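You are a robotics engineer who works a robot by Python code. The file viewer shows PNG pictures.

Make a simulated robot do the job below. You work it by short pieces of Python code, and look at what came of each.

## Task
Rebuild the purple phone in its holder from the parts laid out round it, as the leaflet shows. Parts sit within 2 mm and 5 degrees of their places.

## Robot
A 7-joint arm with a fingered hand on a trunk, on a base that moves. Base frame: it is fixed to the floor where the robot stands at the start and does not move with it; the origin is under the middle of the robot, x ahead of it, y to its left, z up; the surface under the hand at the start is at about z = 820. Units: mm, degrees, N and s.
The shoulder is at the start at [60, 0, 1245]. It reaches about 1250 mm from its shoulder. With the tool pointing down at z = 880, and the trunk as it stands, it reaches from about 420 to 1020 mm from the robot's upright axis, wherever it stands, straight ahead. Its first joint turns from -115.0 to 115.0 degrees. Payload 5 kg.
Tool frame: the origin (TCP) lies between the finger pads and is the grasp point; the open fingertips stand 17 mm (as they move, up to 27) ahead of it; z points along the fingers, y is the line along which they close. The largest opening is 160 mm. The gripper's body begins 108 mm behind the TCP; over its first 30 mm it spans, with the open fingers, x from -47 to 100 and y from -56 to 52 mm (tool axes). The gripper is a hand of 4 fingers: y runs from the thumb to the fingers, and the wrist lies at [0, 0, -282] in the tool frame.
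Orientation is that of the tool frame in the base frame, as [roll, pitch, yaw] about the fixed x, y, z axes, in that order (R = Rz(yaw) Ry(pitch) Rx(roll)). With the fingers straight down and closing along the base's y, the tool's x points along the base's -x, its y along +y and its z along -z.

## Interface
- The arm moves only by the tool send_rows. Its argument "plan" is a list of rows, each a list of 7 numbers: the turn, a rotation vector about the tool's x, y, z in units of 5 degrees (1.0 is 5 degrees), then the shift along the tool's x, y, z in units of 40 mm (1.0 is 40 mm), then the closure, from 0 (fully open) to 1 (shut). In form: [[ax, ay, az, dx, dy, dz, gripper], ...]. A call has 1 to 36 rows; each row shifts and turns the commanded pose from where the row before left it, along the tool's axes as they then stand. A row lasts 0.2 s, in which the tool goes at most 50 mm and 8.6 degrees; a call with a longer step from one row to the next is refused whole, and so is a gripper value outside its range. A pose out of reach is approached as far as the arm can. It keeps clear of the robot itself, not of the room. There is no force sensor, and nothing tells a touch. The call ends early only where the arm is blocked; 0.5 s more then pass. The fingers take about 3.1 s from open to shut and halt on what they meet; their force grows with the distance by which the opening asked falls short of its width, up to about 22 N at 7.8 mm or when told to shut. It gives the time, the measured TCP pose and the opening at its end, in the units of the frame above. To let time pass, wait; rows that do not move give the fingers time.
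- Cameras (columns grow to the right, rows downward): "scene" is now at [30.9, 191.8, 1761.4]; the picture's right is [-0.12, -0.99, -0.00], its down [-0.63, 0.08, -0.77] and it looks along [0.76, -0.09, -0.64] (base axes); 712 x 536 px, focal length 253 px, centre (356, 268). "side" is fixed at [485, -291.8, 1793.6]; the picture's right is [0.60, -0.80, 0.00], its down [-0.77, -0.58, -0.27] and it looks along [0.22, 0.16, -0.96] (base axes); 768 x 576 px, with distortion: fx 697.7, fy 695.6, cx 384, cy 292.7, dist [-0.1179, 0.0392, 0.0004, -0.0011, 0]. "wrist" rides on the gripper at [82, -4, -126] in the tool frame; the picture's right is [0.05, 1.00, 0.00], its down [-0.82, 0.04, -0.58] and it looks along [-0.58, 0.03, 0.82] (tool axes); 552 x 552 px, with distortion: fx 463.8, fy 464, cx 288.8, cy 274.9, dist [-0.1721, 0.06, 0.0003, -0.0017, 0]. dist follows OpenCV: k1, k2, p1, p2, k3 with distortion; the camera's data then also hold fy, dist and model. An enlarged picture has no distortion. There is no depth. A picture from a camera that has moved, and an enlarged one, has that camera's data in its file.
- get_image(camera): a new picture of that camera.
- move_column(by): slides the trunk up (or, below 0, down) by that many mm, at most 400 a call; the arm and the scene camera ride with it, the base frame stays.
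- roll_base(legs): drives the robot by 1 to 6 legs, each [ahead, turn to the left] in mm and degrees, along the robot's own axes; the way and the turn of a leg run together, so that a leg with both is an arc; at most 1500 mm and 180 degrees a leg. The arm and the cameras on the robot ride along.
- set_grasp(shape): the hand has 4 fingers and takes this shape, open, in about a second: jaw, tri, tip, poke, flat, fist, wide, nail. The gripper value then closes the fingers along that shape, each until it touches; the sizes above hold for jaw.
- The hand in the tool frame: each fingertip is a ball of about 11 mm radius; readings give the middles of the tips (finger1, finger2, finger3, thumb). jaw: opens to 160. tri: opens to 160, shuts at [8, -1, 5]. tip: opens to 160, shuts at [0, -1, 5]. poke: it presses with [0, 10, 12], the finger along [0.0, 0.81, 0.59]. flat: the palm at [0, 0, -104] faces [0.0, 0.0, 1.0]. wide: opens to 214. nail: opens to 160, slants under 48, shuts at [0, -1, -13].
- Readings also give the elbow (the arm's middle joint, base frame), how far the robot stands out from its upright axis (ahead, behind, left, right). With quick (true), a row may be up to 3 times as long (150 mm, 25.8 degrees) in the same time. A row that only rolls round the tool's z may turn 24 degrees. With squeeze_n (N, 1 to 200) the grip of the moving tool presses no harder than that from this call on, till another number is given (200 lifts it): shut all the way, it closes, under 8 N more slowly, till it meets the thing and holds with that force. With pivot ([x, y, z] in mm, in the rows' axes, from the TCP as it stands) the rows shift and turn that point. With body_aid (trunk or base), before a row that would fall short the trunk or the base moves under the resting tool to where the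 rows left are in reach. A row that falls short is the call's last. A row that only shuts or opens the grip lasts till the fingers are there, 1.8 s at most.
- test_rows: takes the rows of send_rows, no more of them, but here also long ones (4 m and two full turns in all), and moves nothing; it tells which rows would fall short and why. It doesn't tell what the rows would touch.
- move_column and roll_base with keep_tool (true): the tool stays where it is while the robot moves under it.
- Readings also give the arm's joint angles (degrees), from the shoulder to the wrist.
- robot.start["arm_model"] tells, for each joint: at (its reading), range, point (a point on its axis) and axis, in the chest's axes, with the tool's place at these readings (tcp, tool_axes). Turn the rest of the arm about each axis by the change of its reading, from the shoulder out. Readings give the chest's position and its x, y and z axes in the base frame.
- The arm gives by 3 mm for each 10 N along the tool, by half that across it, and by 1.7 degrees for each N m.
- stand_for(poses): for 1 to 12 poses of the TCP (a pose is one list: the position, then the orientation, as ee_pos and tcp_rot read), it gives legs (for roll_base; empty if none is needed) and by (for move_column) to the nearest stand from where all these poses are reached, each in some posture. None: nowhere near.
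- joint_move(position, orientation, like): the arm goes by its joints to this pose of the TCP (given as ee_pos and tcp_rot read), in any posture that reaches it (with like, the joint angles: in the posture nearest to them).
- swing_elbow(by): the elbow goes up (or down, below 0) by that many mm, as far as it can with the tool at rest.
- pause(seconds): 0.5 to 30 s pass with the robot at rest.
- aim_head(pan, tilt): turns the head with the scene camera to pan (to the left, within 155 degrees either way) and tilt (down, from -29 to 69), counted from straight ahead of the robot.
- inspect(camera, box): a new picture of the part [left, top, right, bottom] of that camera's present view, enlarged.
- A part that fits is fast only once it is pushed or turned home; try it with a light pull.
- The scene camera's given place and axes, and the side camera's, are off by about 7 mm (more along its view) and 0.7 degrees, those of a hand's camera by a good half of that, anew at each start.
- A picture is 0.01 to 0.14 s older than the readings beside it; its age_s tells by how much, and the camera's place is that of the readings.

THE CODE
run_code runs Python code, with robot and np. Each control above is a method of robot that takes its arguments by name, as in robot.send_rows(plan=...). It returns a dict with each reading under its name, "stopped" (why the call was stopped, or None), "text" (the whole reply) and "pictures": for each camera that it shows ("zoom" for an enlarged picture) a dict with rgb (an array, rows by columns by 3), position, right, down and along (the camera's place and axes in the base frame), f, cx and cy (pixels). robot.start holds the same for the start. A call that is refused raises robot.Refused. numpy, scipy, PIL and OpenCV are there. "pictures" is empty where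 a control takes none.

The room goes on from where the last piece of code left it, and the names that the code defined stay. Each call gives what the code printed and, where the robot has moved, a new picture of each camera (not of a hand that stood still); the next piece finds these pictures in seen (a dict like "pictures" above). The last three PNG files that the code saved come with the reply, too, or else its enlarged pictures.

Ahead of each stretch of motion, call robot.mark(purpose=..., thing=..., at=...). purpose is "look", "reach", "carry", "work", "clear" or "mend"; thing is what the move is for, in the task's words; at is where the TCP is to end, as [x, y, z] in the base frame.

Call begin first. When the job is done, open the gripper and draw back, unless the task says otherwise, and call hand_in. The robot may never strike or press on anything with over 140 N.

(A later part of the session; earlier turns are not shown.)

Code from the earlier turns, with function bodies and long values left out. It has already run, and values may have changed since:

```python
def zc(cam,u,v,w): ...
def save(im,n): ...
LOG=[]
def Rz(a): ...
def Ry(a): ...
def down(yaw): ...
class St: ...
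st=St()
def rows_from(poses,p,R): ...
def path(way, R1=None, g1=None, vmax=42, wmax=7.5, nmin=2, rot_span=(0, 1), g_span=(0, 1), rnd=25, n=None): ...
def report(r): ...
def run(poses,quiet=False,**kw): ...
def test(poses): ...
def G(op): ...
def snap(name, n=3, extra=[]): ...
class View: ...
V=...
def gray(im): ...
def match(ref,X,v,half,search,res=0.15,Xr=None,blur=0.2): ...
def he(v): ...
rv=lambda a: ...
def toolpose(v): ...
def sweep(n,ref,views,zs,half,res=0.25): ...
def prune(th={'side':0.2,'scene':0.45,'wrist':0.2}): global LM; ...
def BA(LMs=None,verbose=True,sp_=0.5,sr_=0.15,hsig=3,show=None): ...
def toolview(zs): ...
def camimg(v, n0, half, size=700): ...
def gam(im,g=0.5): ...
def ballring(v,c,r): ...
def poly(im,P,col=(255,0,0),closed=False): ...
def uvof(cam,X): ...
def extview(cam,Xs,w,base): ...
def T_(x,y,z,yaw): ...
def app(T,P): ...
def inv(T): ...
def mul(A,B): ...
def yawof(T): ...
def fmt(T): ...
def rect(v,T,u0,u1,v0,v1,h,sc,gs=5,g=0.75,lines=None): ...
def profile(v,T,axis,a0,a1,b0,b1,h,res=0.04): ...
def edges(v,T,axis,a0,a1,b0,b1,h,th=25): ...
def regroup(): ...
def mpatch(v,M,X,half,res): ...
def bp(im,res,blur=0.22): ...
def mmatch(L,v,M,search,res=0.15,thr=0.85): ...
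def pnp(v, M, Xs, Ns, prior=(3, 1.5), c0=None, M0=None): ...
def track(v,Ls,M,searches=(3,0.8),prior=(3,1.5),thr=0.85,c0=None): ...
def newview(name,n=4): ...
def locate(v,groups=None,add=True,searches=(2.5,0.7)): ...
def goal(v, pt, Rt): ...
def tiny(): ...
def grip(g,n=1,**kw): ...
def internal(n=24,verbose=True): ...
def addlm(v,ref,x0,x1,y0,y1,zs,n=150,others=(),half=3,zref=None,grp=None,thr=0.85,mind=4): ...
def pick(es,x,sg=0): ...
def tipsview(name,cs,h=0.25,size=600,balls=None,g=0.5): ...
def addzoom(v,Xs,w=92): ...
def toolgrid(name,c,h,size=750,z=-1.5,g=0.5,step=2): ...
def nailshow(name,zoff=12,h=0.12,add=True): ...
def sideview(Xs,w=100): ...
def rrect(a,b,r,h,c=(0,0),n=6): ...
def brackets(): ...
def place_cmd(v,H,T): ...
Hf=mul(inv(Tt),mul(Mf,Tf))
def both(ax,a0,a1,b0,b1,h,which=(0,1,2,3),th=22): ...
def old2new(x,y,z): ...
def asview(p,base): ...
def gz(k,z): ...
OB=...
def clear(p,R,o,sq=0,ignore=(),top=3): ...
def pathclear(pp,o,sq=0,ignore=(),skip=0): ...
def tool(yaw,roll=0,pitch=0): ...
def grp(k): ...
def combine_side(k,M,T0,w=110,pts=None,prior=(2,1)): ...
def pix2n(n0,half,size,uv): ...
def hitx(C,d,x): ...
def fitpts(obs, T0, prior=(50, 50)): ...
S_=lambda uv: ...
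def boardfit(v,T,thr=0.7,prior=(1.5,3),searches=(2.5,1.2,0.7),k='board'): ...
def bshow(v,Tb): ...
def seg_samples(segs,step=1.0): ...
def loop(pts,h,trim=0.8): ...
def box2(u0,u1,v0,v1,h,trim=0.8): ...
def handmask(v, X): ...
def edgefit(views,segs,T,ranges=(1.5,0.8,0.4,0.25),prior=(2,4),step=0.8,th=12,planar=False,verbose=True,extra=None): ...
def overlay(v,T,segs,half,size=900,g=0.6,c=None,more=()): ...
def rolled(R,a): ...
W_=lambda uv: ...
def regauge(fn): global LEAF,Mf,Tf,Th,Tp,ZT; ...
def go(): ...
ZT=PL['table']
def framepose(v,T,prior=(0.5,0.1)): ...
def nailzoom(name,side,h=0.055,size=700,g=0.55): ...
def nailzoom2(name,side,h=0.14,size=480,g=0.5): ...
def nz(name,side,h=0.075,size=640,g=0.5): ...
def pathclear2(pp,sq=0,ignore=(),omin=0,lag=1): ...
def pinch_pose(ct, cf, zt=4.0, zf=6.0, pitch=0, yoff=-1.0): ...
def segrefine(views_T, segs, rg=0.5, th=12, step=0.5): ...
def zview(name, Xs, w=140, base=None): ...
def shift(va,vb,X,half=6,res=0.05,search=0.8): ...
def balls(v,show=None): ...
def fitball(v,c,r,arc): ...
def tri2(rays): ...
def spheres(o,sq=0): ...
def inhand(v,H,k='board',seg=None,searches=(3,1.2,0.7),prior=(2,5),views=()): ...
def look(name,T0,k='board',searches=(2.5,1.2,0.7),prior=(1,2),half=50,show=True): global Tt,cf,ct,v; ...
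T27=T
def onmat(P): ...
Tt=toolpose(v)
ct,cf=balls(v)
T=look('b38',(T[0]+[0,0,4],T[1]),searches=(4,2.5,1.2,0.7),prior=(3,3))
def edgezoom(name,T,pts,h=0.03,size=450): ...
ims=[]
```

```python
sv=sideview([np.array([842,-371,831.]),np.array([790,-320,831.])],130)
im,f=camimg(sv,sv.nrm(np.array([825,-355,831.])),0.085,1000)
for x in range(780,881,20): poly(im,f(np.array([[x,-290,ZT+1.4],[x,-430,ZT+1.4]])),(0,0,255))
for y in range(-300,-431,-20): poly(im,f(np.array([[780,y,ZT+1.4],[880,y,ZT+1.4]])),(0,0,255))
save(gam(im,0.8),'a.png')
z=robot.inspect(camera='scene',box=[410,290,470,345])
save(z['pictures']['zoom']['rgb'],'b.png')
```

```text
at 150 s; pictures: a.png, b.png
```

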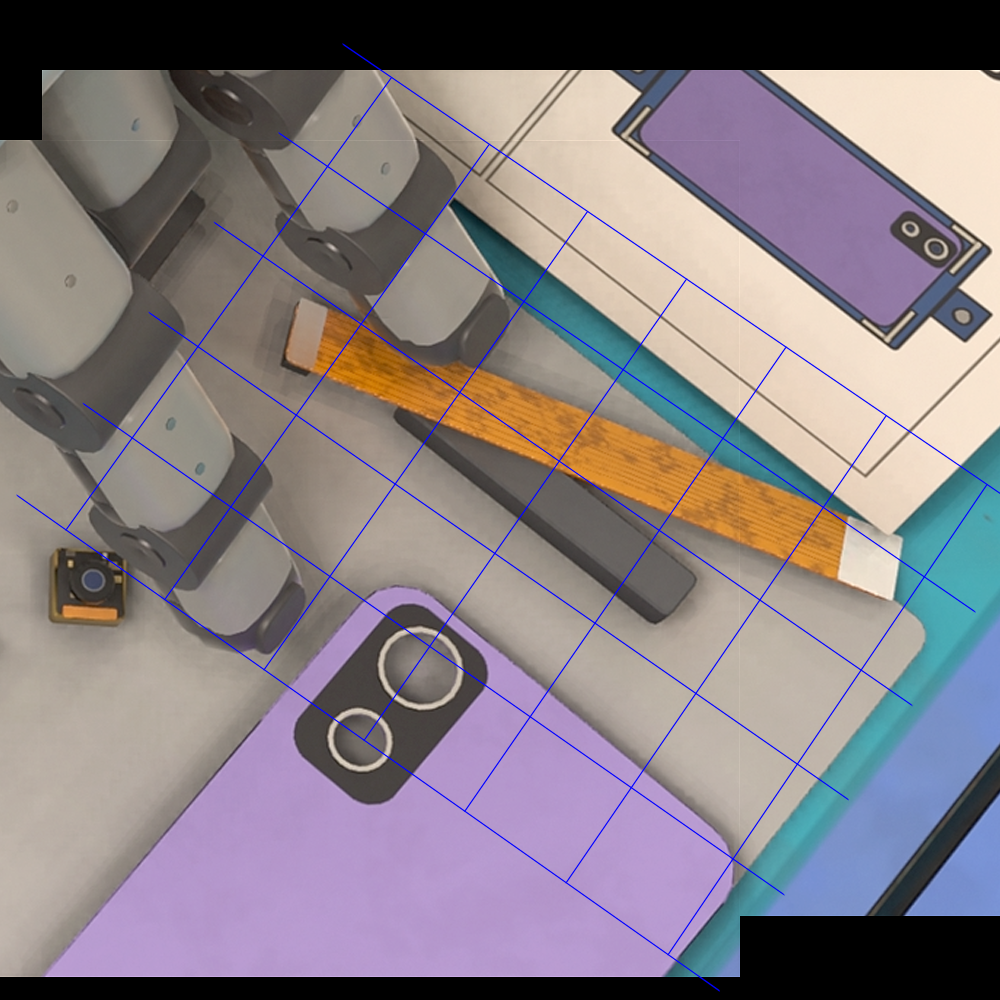

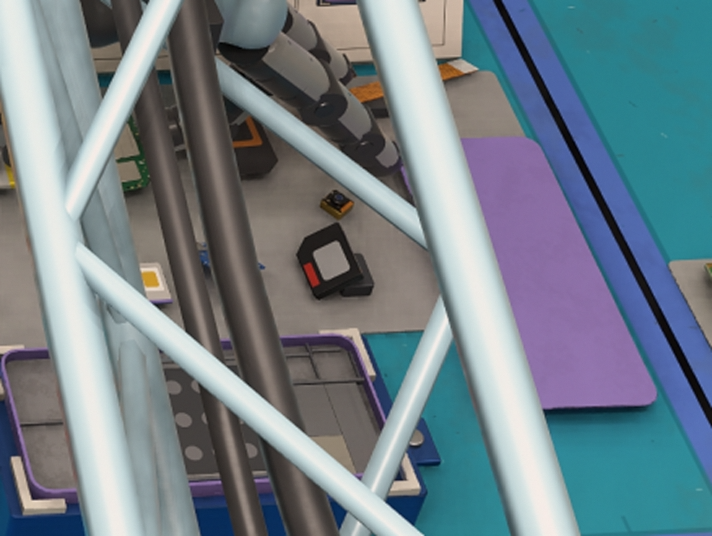

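```python
def sceneview(Xs,w=50):
    full=robot.get_image(camera='scene')['pictures']['scene']
    b=V['sc0'];v=View('c',[full],'scene');dR=b.R@b.R0.T;v.C=v.C0+(b.C-b.C0);v.R=dR@v.R0
    zs=[]
    for X in Xs:
        n=v.nrm(X);zs.append(zc('scene',full['cx']+full['f']*n[0],full['cy']+full['f']*n[1],w))
    v.zs=zs;return v
cv_=sceneview([np.array([845,-360,830.])],60)
ims=[]
for h in (3,12,22):
    ims.append(np.hstack([gam(w_.ortho(815,875,-425,-295,ZT+h,6),0.8) for w_ in (sv,cv_)]))
save(np.vstack(ims),'a.png')
```

```text
at 150 s; pictures: a.png
```

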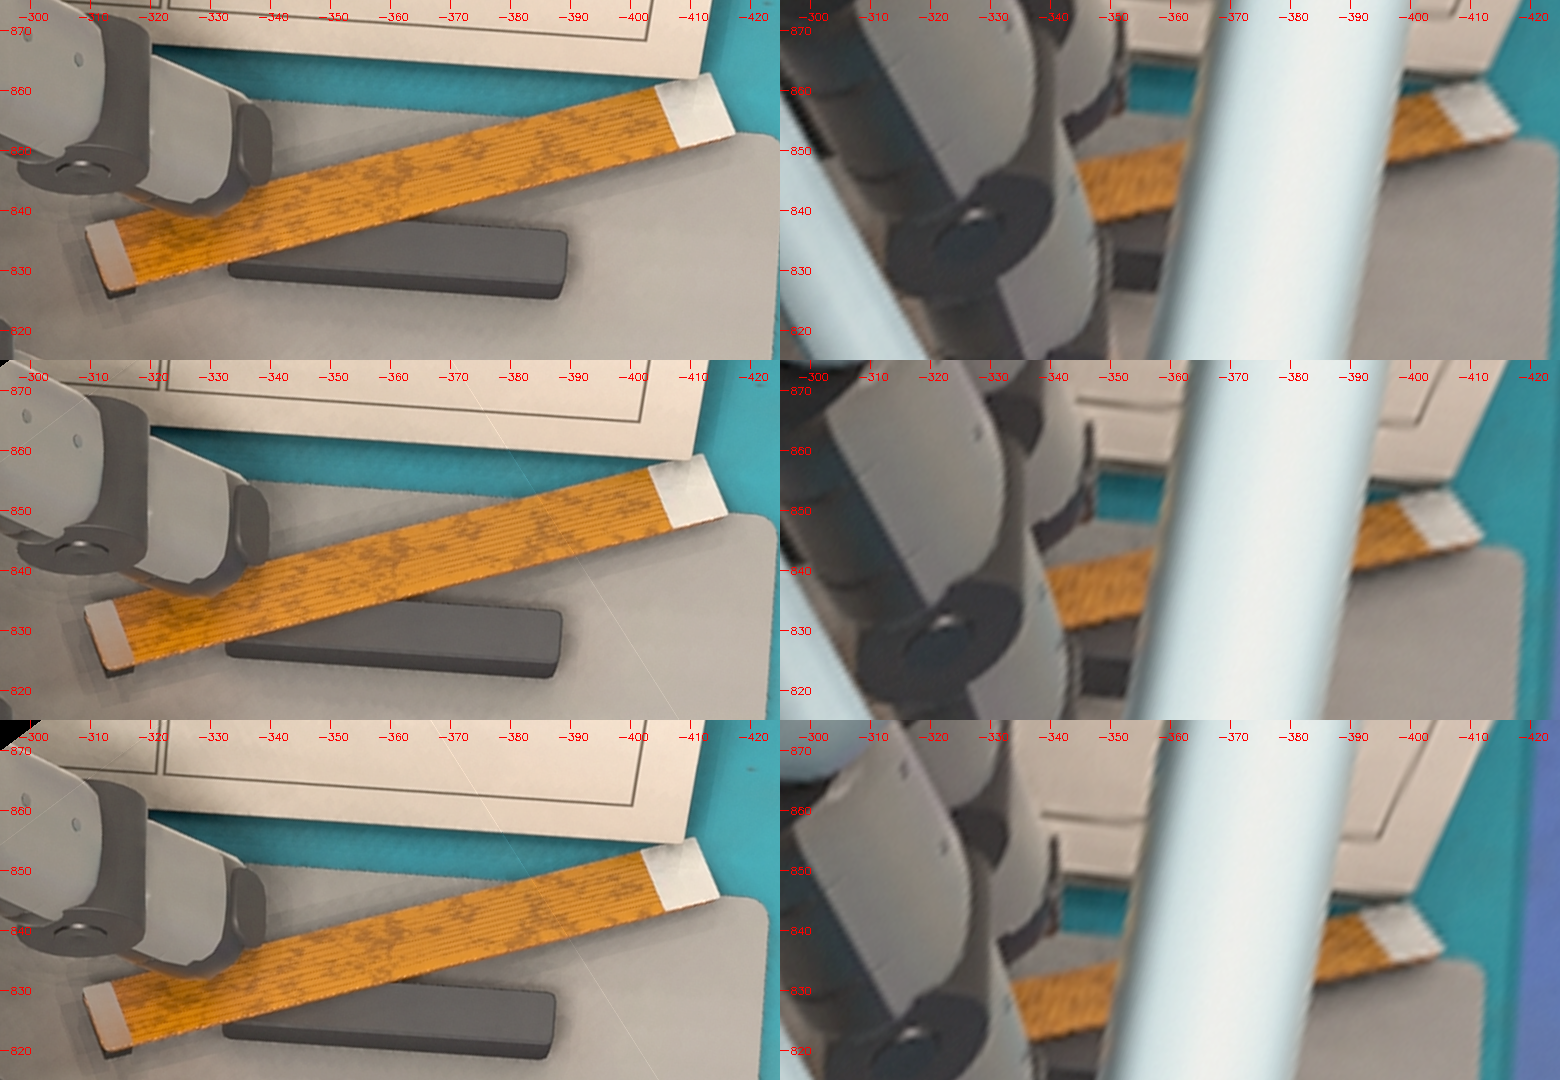

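```python
for pit in (8,-8):
    R_=tool(-178.3,0,pit);print(pit,np.round(R_@np.array([30,117,-8]),1),np.round(R_@np.array([-30,117,-8]),1))
pit=8 if (tool(-178.3,0,8)@np.array([30,117,-8]))[2]>(tool(-178.3,0,-8)@np.array([30,117,-8]))[2] else -8
Rg=tool(-178.3,0,pit);pt=np.array([812.7,-199.2,828.4])
OB['board']=((np.array([811.75,-198.6,831.2]),Rz(-90.65)),21.6,24.3,10.9)
print(pit,clear(pt,Rg,40,sq=1.5,top=8,ignore=('flex',)))
robot.mark(purpose='mend',thing='main board',at=list(pt))
Rc=Rg;p0=st.p.copy();R0=st.R.copy()
pc=pt+[0.3,-0.5,-0.3]
pa=np.r_[pc[:2],p0[2]]
ps=[(p0+[0,0,0.02*k],R0,G(40)) for k in (1,2)]
st.g=G(40)
ps+=path([pa,pc],R1=Rc,rot_span=(0,0.6),n=11,rnd=2)
st.g=G(26)
r=run(ps,squeeze_n=20)
T=look('b39',OB['board'][0],searches=(3,1.2,0.7),prior=(2,3))
print('true delta finger',app(Tt,cf)[2]-ZT-10.9,'thumb',app(Tt,ct)[2]-ZT-10.9)
```

```text
8 [  32.1 -116.1   12.1] [ -27.3 -117.9    3.7]
-8 [  34.3 -116.     3.7] [ -25.1 -117.8   12.1]
8 [(-8.7, 'spare', 'cam2'), (-2.6, 'tk', 'batt'), (-2.6, 'spare', 'table'), (2.2, 'ttip', 'board'), (2.3, 'ftip', 'board'), (2.4, 'fk', 'shield'), (4.1, 'ttip', 'batt'), (5.8, 'ftip', 'shield')]
t 153.6 stop None pos [ 812.8 -199.6  827.1] d [-0.2  0.1 -1. ] drot [-0.1  -0.    0.09] open 38.4 
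 tips [[30.3, 123.5, -12.2], [0.4, 30.1, -12.1], [-29.6, 125.0, -15.2], [0.5, -31.7, -14.1]] J [1.9, 61.2, -20.6, 87.4, 40.5, 31.3, 42.6]
  n=32 good=28 med=0.040 sd [0.02 0.02 0.03 0.02 0.02 0.01]
  b39 tool [ 812.39 -199.53  827.77] | -meas [-0.41  0.07  0.67] [0.12 0.06 0.06] | -cmd [-0.61  0.17 -0.33] [0.02 0.06 0.15]
  n=48 good=41 med=0.063 sd [0.04 0.01 0.09 0.12 0.12 0.04]
board [ 811.9  -199.06  831.57] rpy [  0.17  -0.15 -90.5 ]
  thumb [  0.   -33.13 -13.36] read [  0.5 -31.7 -14.1] finger [  0.    30.63 -11.17] read [  0.4  30.1 -12.1]
thumb in part [-32.52  -2.67   9.54] finger [31.17  0.23  7.16]
true delta finger 7.62460202533723 thumb 9.819035930911673
at 154 s; pictures: scene, wrist, side, a.png, b.png
```

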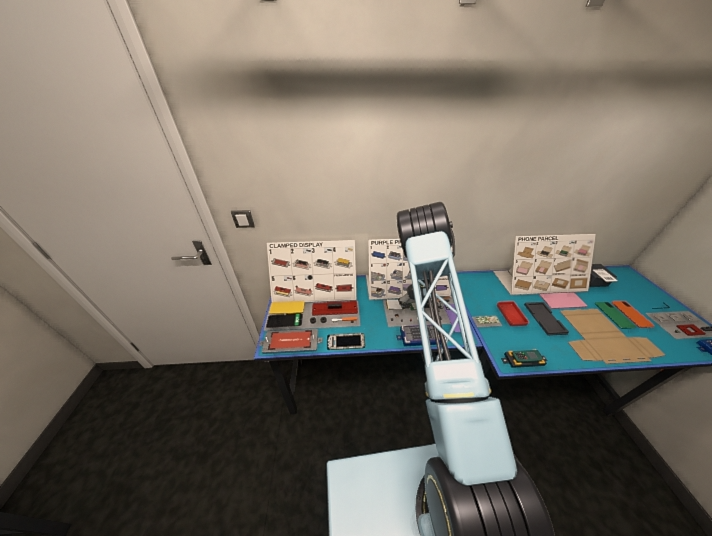

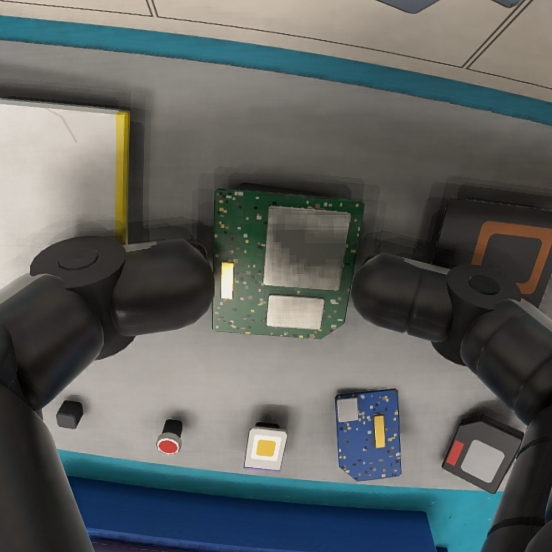

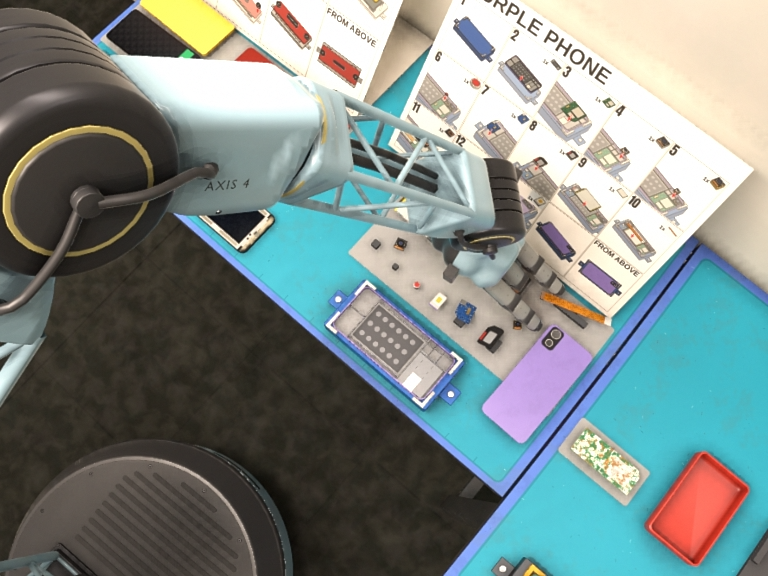

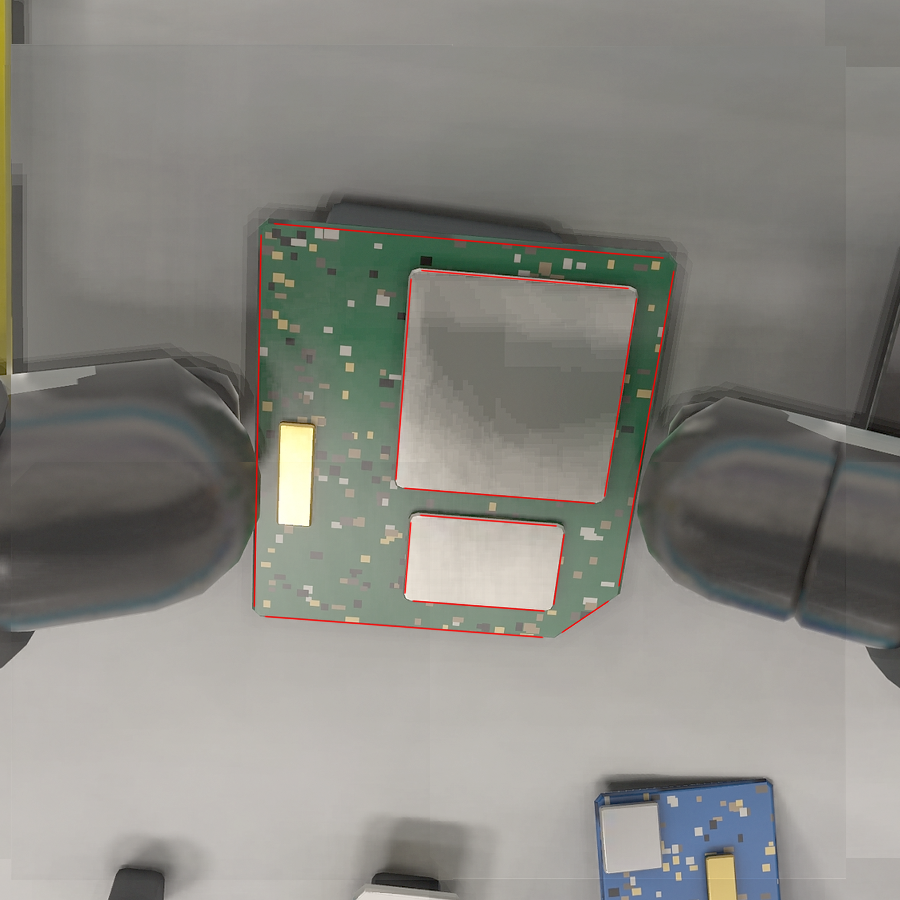

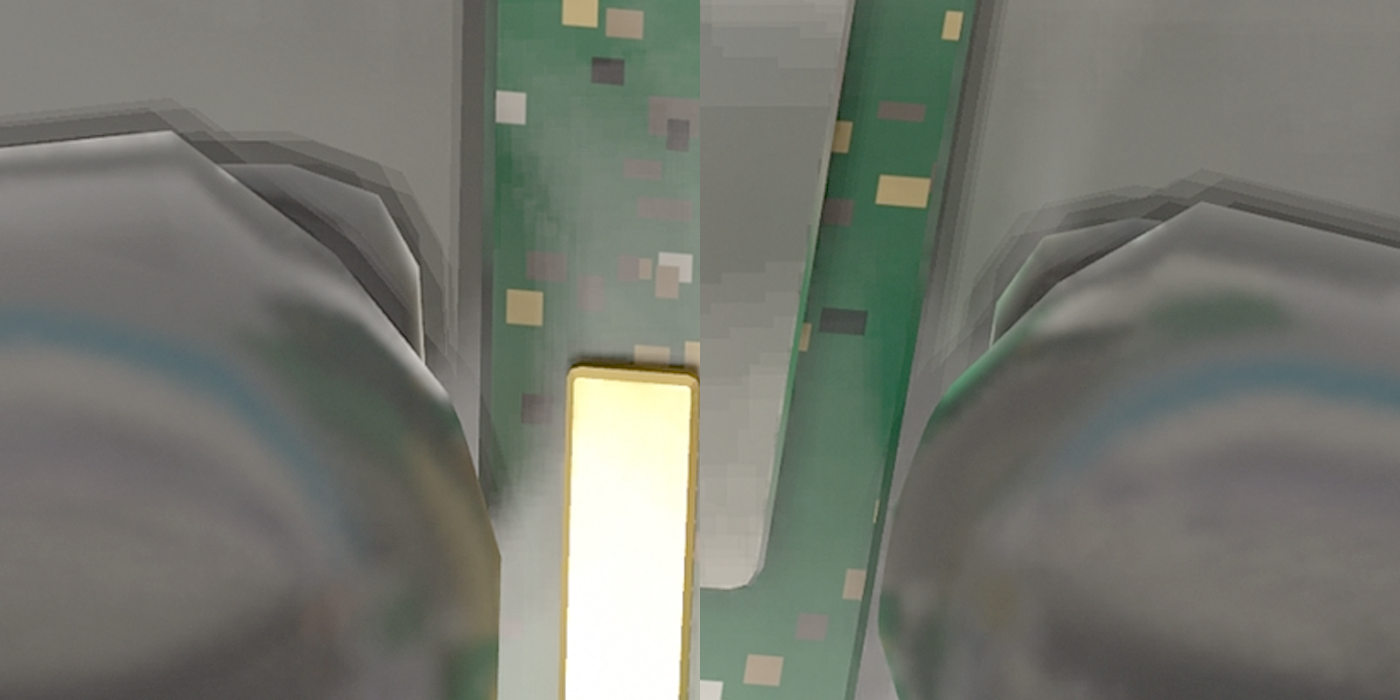

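```python
p0=st.p.copy()
r=run([(p0+[0.1,0,0.7],st.R.copy(),st.g),(p0+[0.2,0,1.3],st.R.copy(),st.g)],squeeze_n=1.5)
T=look('b40',T,searches=(1.2,0.7),prior=(2,3),show=False)
df=app(Tt,[0,28,-11.65])[2]-ZT-10.9;print('true delta finger',app(Tt,cf)[2]-ZT-10.9,'thumb',app(Tt,ct)[2]-ZT-10.9,'expected',df)
if 8.6<df<9.5:
    p0=st.p.copy()
    r=run([(p0+[0,0,0.005*k],st.R.copy(),G(32.3)) for k in range(1,7)],squeeze_n=1.5)
    T=look('b41',T,searches=(2.5,1.2,0.7),prior=(2,3))
    print('edges in tool',np.round(app(mul(inv(Tt),T),np.array([[-21.6,0.,0],[21.6,0.,0]]))-[ct,cf],2))
```

```text
t 154.9 stop None pos [ 814.1 -199.7  827.8] d [ 0.9  0.  -1.6] drot [-0.1  -0.    0.09] open 39.9 
 tips [[30.3, 123.5, -12.2], [0.4, 30.1, -12.1], [-29.6, 125.0, -15.2], [-0.4, -33.0, -13.9]] J [1.8, 61.1, -20.8, 87.2, 40.4, 31.6, 42.7]
  n=33 good=30 med=0.032 sd [0.03 0.02 0.04 0.02 0.02 0.01]
  b40 tool [ 813.94 -199.27  829.26] | -meas [-0.16  0.43  1.46] [0.1  0.06 0.07] | -cmd [ 0.74  0.43 -0.14] [0.   0.05 0.16]
  n=48 good=39 med=0.050 sd [0.05 0.01 0.09 0.12 0.12 0.04]
board [ 811.91 -199.07  831.56] rpy [  0.16  -0.15 -90.48]
  thumb [  0.   -33.78 -13.58] read [ -0.4 -33.  -13.9] finger [  0.    30.61 -11.18] read [  0.4  30.1 -12.1]
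thumb in part [-33.46  -1.19  11.25] finger [30.86  1.76  8.7 ]
true delta finger 9.143330835004212 thumb 11.523558547080802 expected 9.606740260936794
at 155 s; pictures: scene, wrist, side, 1477_zoom.png, 1478_zoom.png, 1479_zoom.png
```

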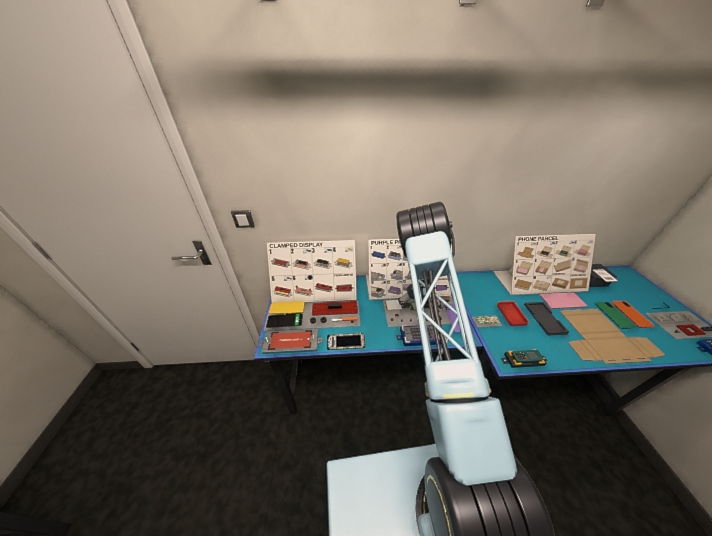

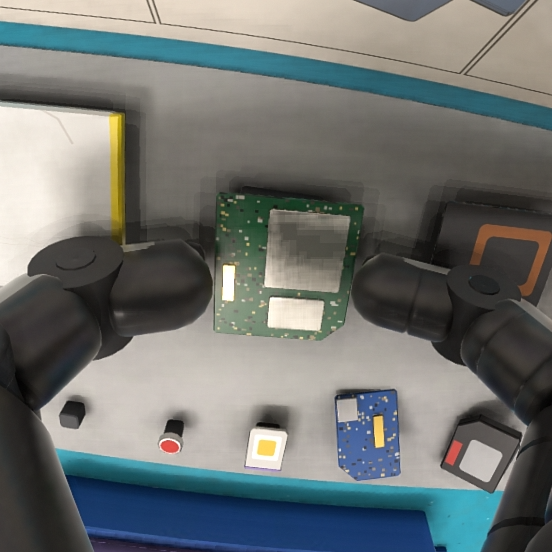

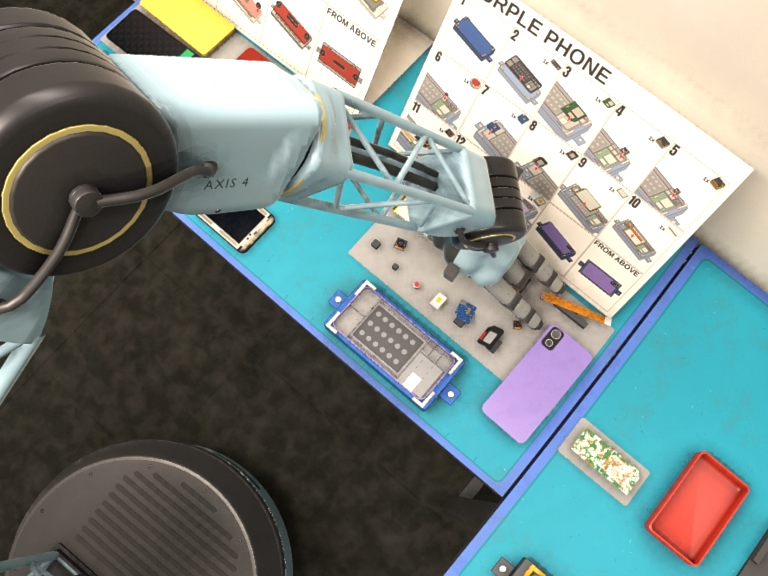

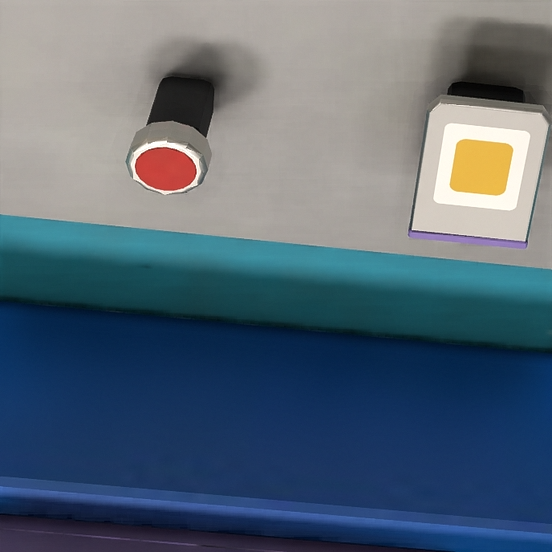

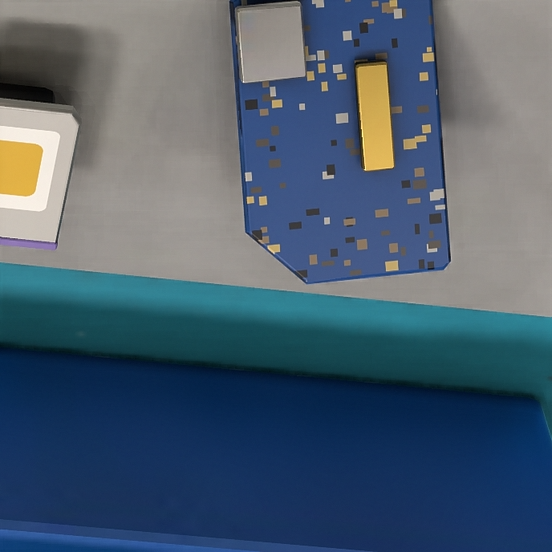

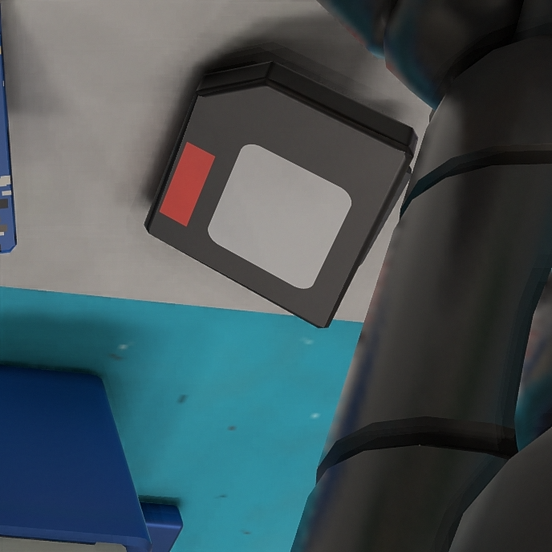

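```python
p0=st.p.copy()
r=run([(p0+[-0.5,0,-0.7],st.R.copy(),st.g)],squeeze_n=1.5)
T=look('b40',T,searches=(1.2,0.7),prior=(2,3),show=False)
df=app(Tt,[0,28,-11.65])[2]-ZT-10.9;print('true delta finger',app(Tt,cf)[2]-ZT-10.9,'thumb',app(Tt,ct)[2]-ZT-10.9,'expected',df)
tiny()
if 8.5<df<9.45:
    p0=st.p.copy()
    r=run([(p0+[0,0,0.005*k],st.R.copy(),G(32.3)) for k in range(1,7)],squeeze_n=1.5)
    T=look('b41',T,searches=(2.5,1.2,0.7),prior=(2,3))
    print('edges in tool',np.round(app(mul(inv(Tt),T),np.array([[-21.6,0.,0],[21.6,0.,0]]))-[ct,cf],2))
```

```text
t 155.3 stop None pos [ 813.5 -199.4  828. ] d [ 0.8  0.3 -0.7] drot [-0.1  -0.    0.09] open 39.9 
 tips [[30.3, 123.5, -12.2], [0.4, 30.1, -12.1], [-29.6, 125.0, -15.2], [-0.4, -33.0, -13.9]] J [1.9, 61.1, -20.7, 87.4, 40.4, 31.4, 42.7]
  n=33 good=27 med=0.044 sd [0.03 0.02 0.04 0.02 0.02 0.01]
  b40 tool [ 813.06 -199.2   828.44] | -meas [-0.44  0.2   0.44] [0.09 0.06 0.04] | -cmd [ 0.36  0.5  -0.26] [-0.    0.06  0.13]
  n=49 good=38 med=0.053 sd [0.05 0.01 0.09 0.12 0.12 0.04]
board [ 811.87 -199.06  831.5 ] rpy [  0.15  -0.19 -90.49]
  thumb [  0.   -33.76 -13.58] read [ -0.4 -33.  -13.9] finger [  0.    30.68 -11.32] read [  0.4  30.1 -12.1]
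thumb in part [-33.49  -2.02  10.51] finger [30.88  0.89  8.05]
true delta finger 8.459863002372208 thumb 10.699567453367512 expected 8.787817816996812
t 157.3 stop None pos [ 813.4 -199.4  828.2] d [ 0.7   0.3  -0.53] drot [-0.1  -0.    0.09] open 35.7 
 tips [[30.4, 117.6, -8.7], [-0.2, 28.1, -11.3], [-30.2, 121.1, -11.8], [-0.4, -31.0, -14.6]] J [1.9, 61.1, -20.7, 87.4, 40.4, 31.4, 42.7]
  n=34 good=30 med=0.033 sd [0.02 0.02 0.03 0.02 0.02 0.01]
  b41 tool [ 812.97 -199.15  828.64] | -meas [-0.43  0.25  0.44] [0.1  0.06 0.05] | -cmd [ 0.27  0.55 -0.09] [0.01 0.05 0.13]
  n=48 good=40 med=0.052 sd [0.05 0.01 0.09 0.12 0.12 0.04]
board [ 811.89 -198.73  831.61] rpy [  0.2   -0.1  -90.28]
  thumb [  0.   -31.06 -13.32] read [ -0.4 -31.  -14.6] finger [  0.    28.55 -11.52] read [ -0.2  28.1 -11.3]
thumb in part [-30.54  -1.86  10.29] finger [29.01  0.57  8.39]
edges in tool [[ 0.13  9.03 10.39]
 [-1.43 -7.41  8.29]]
at 157 s; pictures: scene, wrist, side, t.png, a.png, b.png
```

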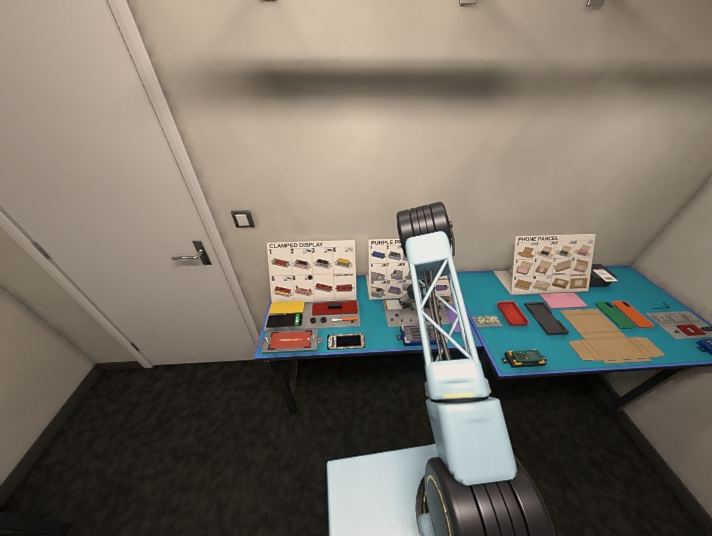

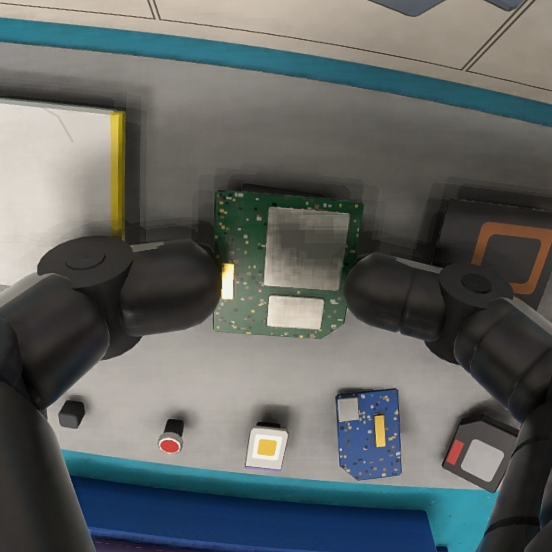

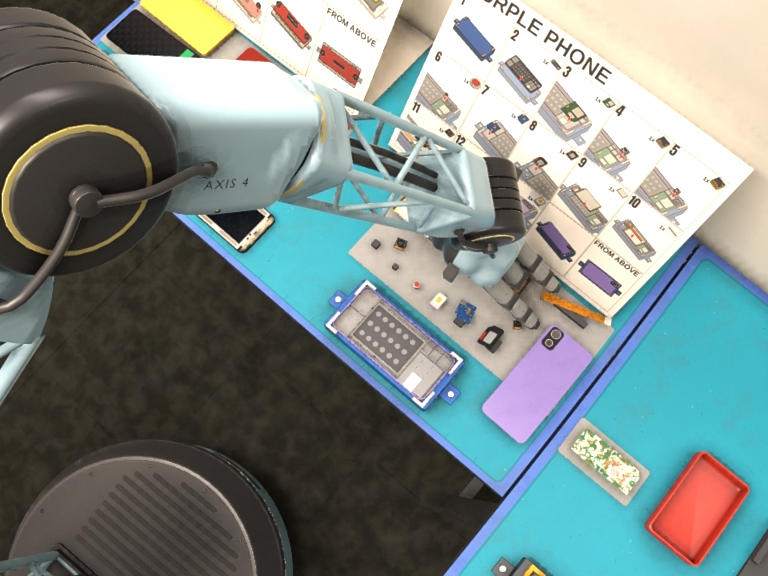

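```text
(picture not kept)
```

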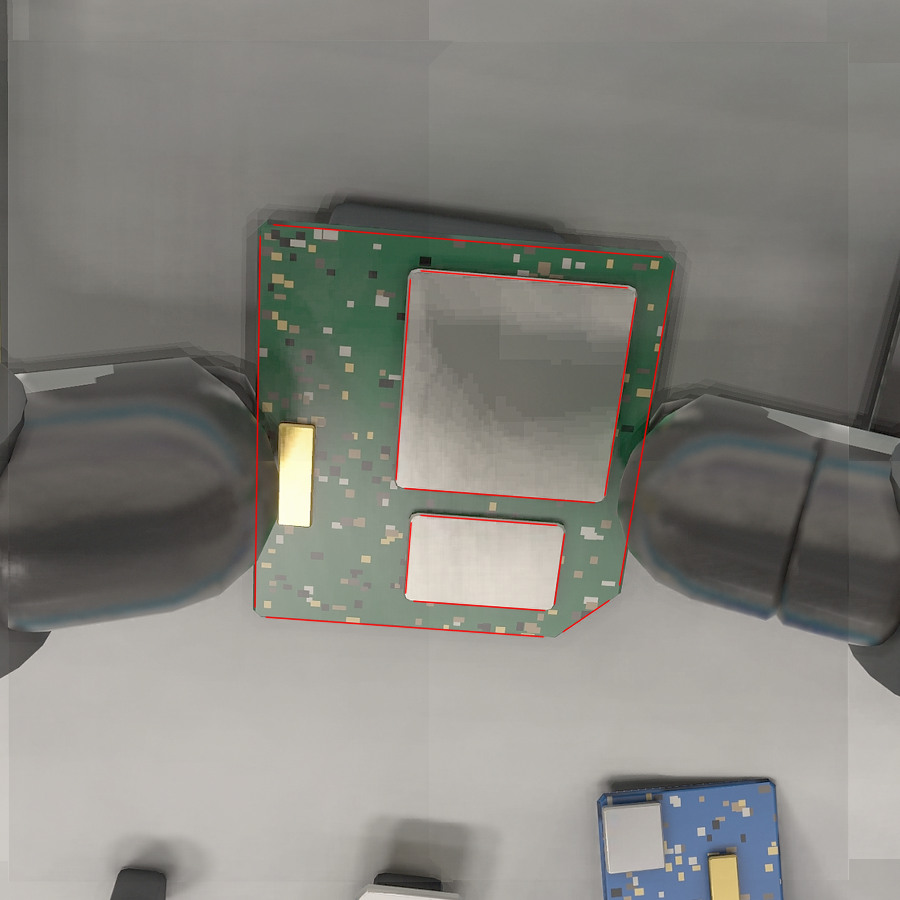

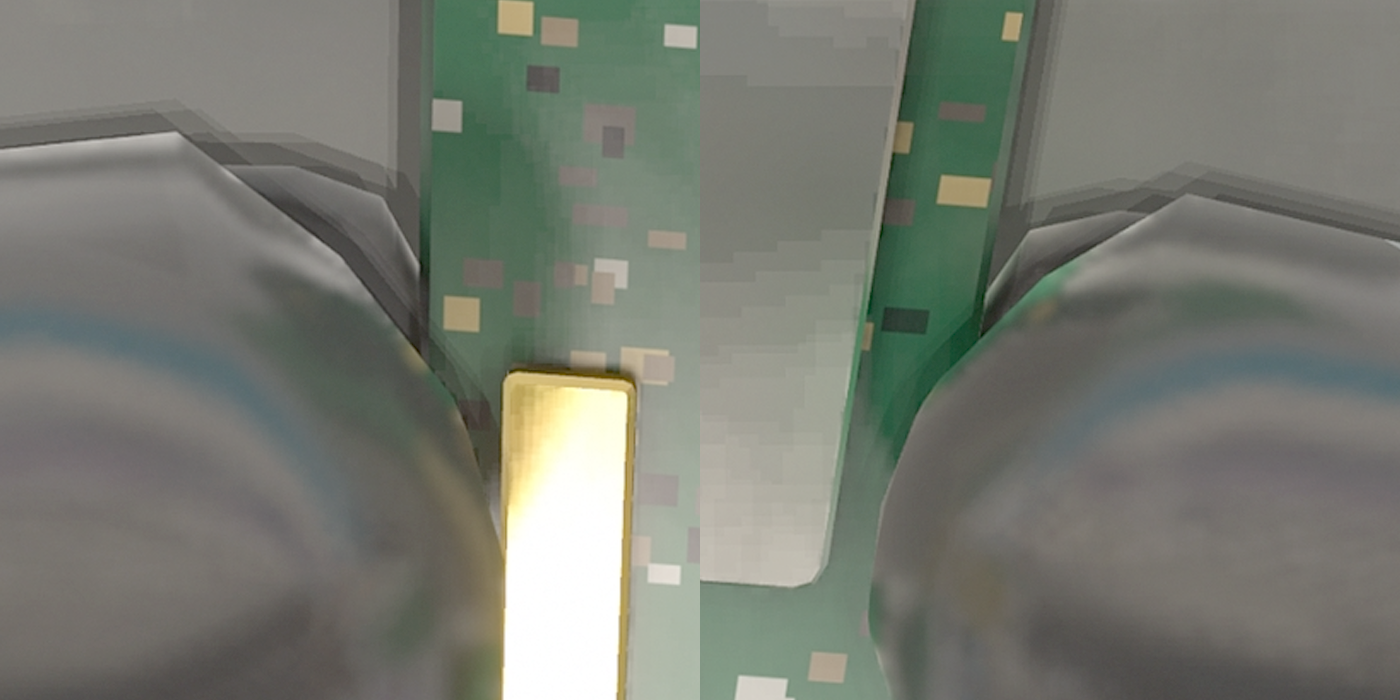

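```python
H41=mul(inv(Tt),T);print(fmt(H41))
robot.mark(purpose='carry',thing='main board',at=[812.7,-199.2,837])
p0=st.p.copy()
r=run([(p0+[0,0,d],st.R.copy(),st.g) for d in (0.8,2.2,4.2,6.4,8)],squeeze_n=1.5)
T=look('b42',(T[0]+[0,0,7.5],T[1]),searches=(3,1.2,0.7),prior=(2,3))
H=mul(inv(Tt),T);print(fmt(H))
print('edges in tool',np.round(app(H,np.array([[-21.6,0.,0],[21.6,0.,0]]))-[ct,cf],2))
```

```text
[-0.65 -0.45 -3.08] rpy [172.26   0.4   92.07]
t 158.8 stop None pos [ 812.9 -198.6  834.8] d [ 0.2   1.1  -1.93] drot [-0.2  -0.01  0.07] open 33.5 
 tips [[30.1, 124.2, -14.0], [0.3, 26.3, -11.8], [-30.4, 125.2, -14.9], [0.3, -29.3, -14.6]] J [1.6, 60.5, -21.0, 87.6, 40.1, 31.8, 42.9]
  n=34 good=30 med=0.024 sd [0.03 0.02 0.04 0.02 0.02 0.01]
  b42 tool [ 813.27 -199.23  836.04] | -meas [ 0.37 -0.63  1.24] [0.07 0.05 0.06] | -cmd [ 0.57  0.47 -0.69] [-0.13  0.04  0.13]
  n=49 good=40 med=0.064 sd [0.05 0.01 0.1  0.13 0.13 0.04]
board [ 812.01 -198.83  831.62] rpy [  0.17  -0.24 -89.7 ]
  thumb [  0.   -29.94 -13.24] read [  0.3 -29.3 -14.6] finger [  0.    27.03 -11.7 ] read [  0.3  26.3 -11.8]
thumb in part [-29.44  -1.33  17.59] finger [27.5   0.4  15.95]
[-1.84 -0.44  4.21] rpy [172.21   0.32  91.49]
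edges in tool [[-1.28  7.91 17.57]
 [-2.4  -5.88 15.78]]
at 159 s; pictures: scene, wrist, side, a.png, b.png
```

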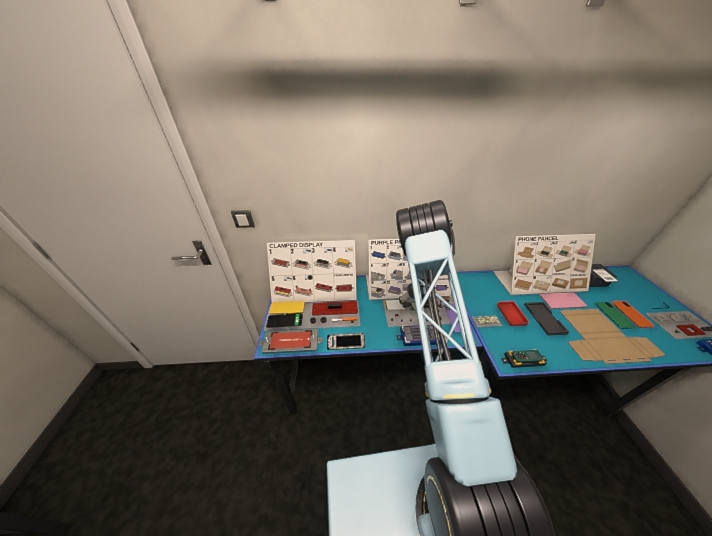

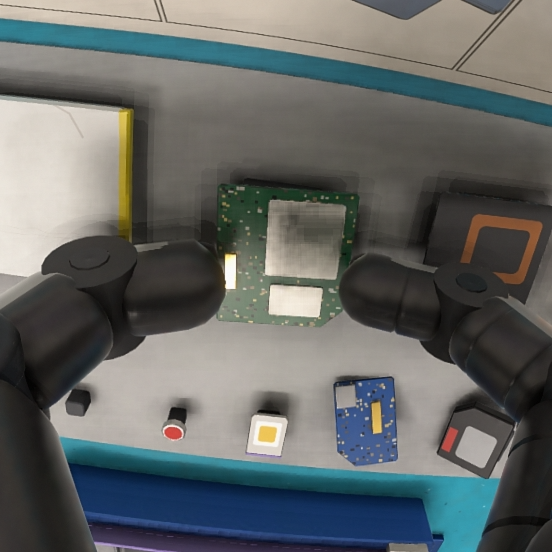

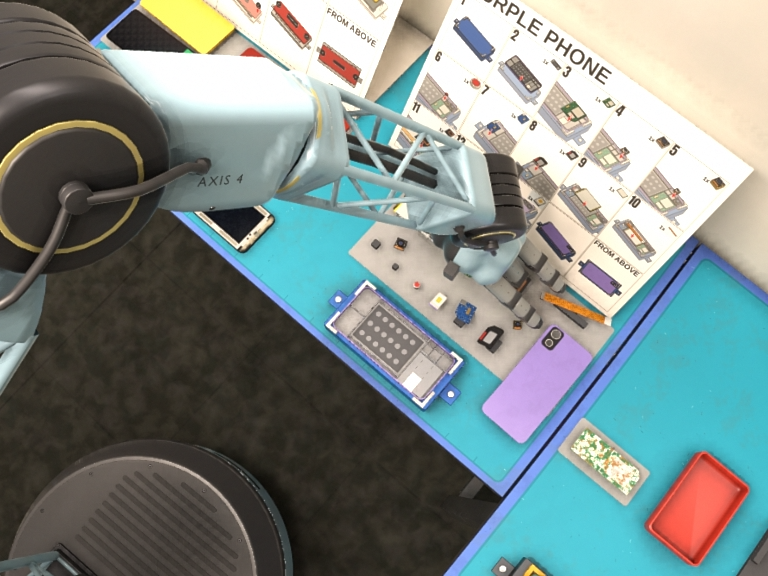

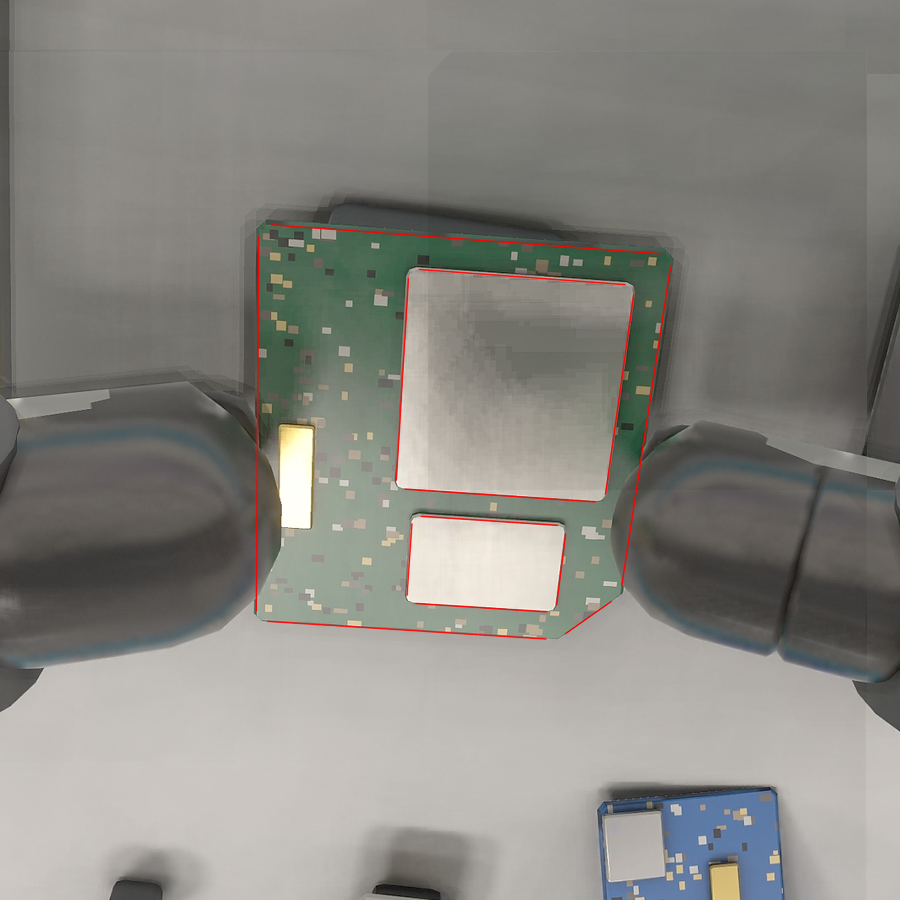

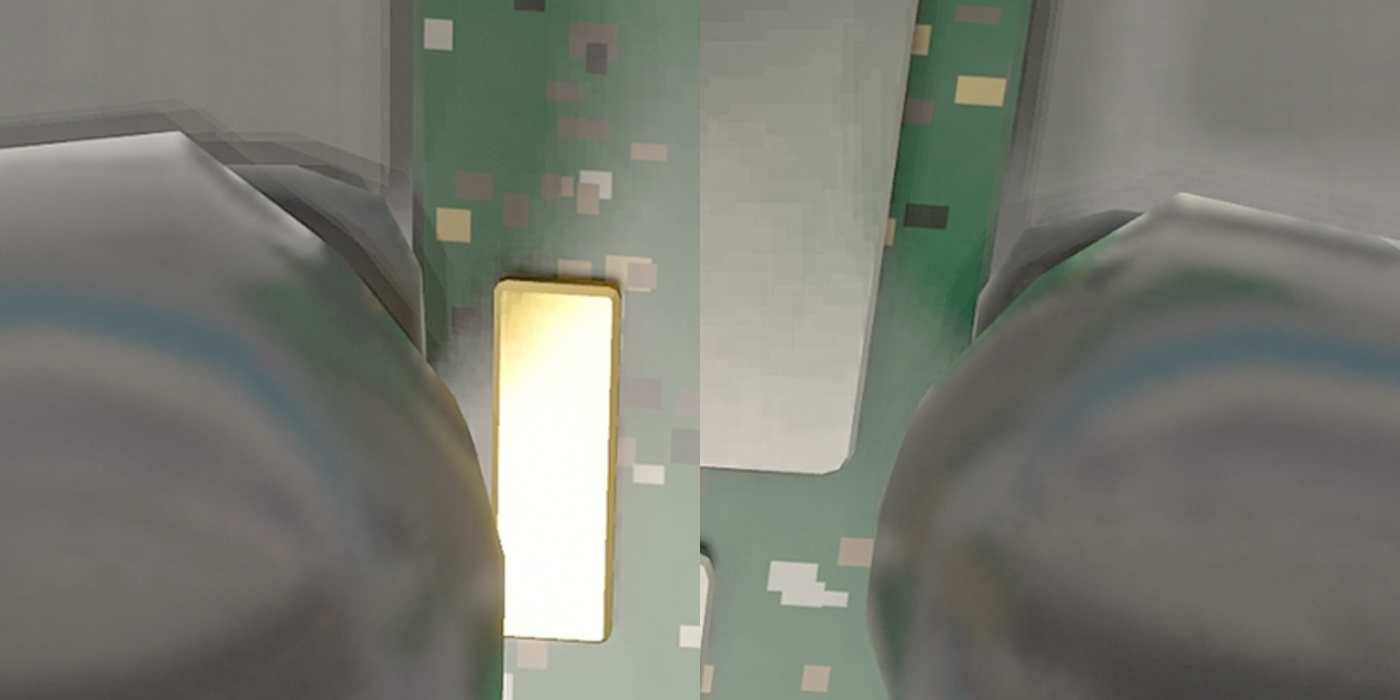

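```python
robot.mark(purpose='mend',thing='main board',at=[812.8,-199.2,828.8])
p0=st.p.copy();pc=np.array([812.7,-199.6,829.0])
ps=[(p0+[0,0,-0.05],st.R.copy(),G(39.5)),(p0+[0,0,-0.3],st.R.copy(),G(39.5)),(p0+[0,0,-0.8],st.R.copy(),G(39.5))]
ps+=[(p0+(pc-p0)*a,st.R.copy(),G(39.5)) for a in (0.25,0.5,0.75,0.92,1)]
r=run(ps,squeeze_n=20)
T=look('b43',T,searches=(1.2,0.7),prior=(2,3),show=False);tiny()
df=app(Tt,[0,28,-11.55])[2]-ZT-10.9;print('true delta finger',app(Tt,cf)[2]-ZT-10.9,'thumb',app(Tt,ct)[2]-ZT-10.9,'expected',df)
if 8.6<df<9.35 and app(inv(T),app(Tt,cf))[0]>29.3 and app(inv(T),app(Tt,ct))[0]<-30.8:
    p0=st.p.copy()
    r=run([(p0+[0,0,0.005*k],st.R.copy(),G(31)) for k in range(1,6)],squeeze_n=5)
    T=look('b44',T,searches=(2.5,1.2,0.7),prior=(2,3))
    H=mul(inv(Tt),T);print(fmt(H))
    print('edges in tool',np.round(app(H,np.array([[-21.6,0.,0],[21.6,0.,0]]))-[ct,cf],2))
```

```text
t 161.1 stop None pos [ 811.1 -200.1  828.9] d [-1.6 -0.5 -0.1] drot [-0.2   0.09  0.07] open 37.5 
 tips [[30.1, 124.6, -15.0], [0.1, 31.0, -11.6], [-30.4, 125.2, -14.9], [-0.8, -32.3, -13.0]] J [1.8, 61.0, -20.7, 87.5, 40.3, 31.3, 42.7]
  n=36 good=31 med=0.037 sd [0.02 0.02 0.03 0.02 0.02 0.01]
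  b43 tool [ 812.38 -199.24  829.41] | -meas [1.28 0.86 0.51] [ 0.1  -0.03  0.07] | -cmd [-0.32  0.36  0.41] [-0.11  0.07  0.14]
  n=50 good=40 med=0.048 sd [0.04 0.01 0.09 0.12 0.12 0.04]
board [ 811.99 -198.81  831.56] rpy [  0.17  -0.11 -89.71]
  thumb [  0.   -32.7  -13.24] read [ -0.8 -32.3 -13. ] finger [  0.    31.1  -11.51] read [  0.1  31.  -11.6]
thumb in part [-32.2   -2.29  10.98] finger [31.56 -0.33  9.25]
true delta finger 9.677597157165541 thumb 11.27508021696517 expected 9.711196437513626
at 161 s; pictures: scene, wrist, side, t.png
```

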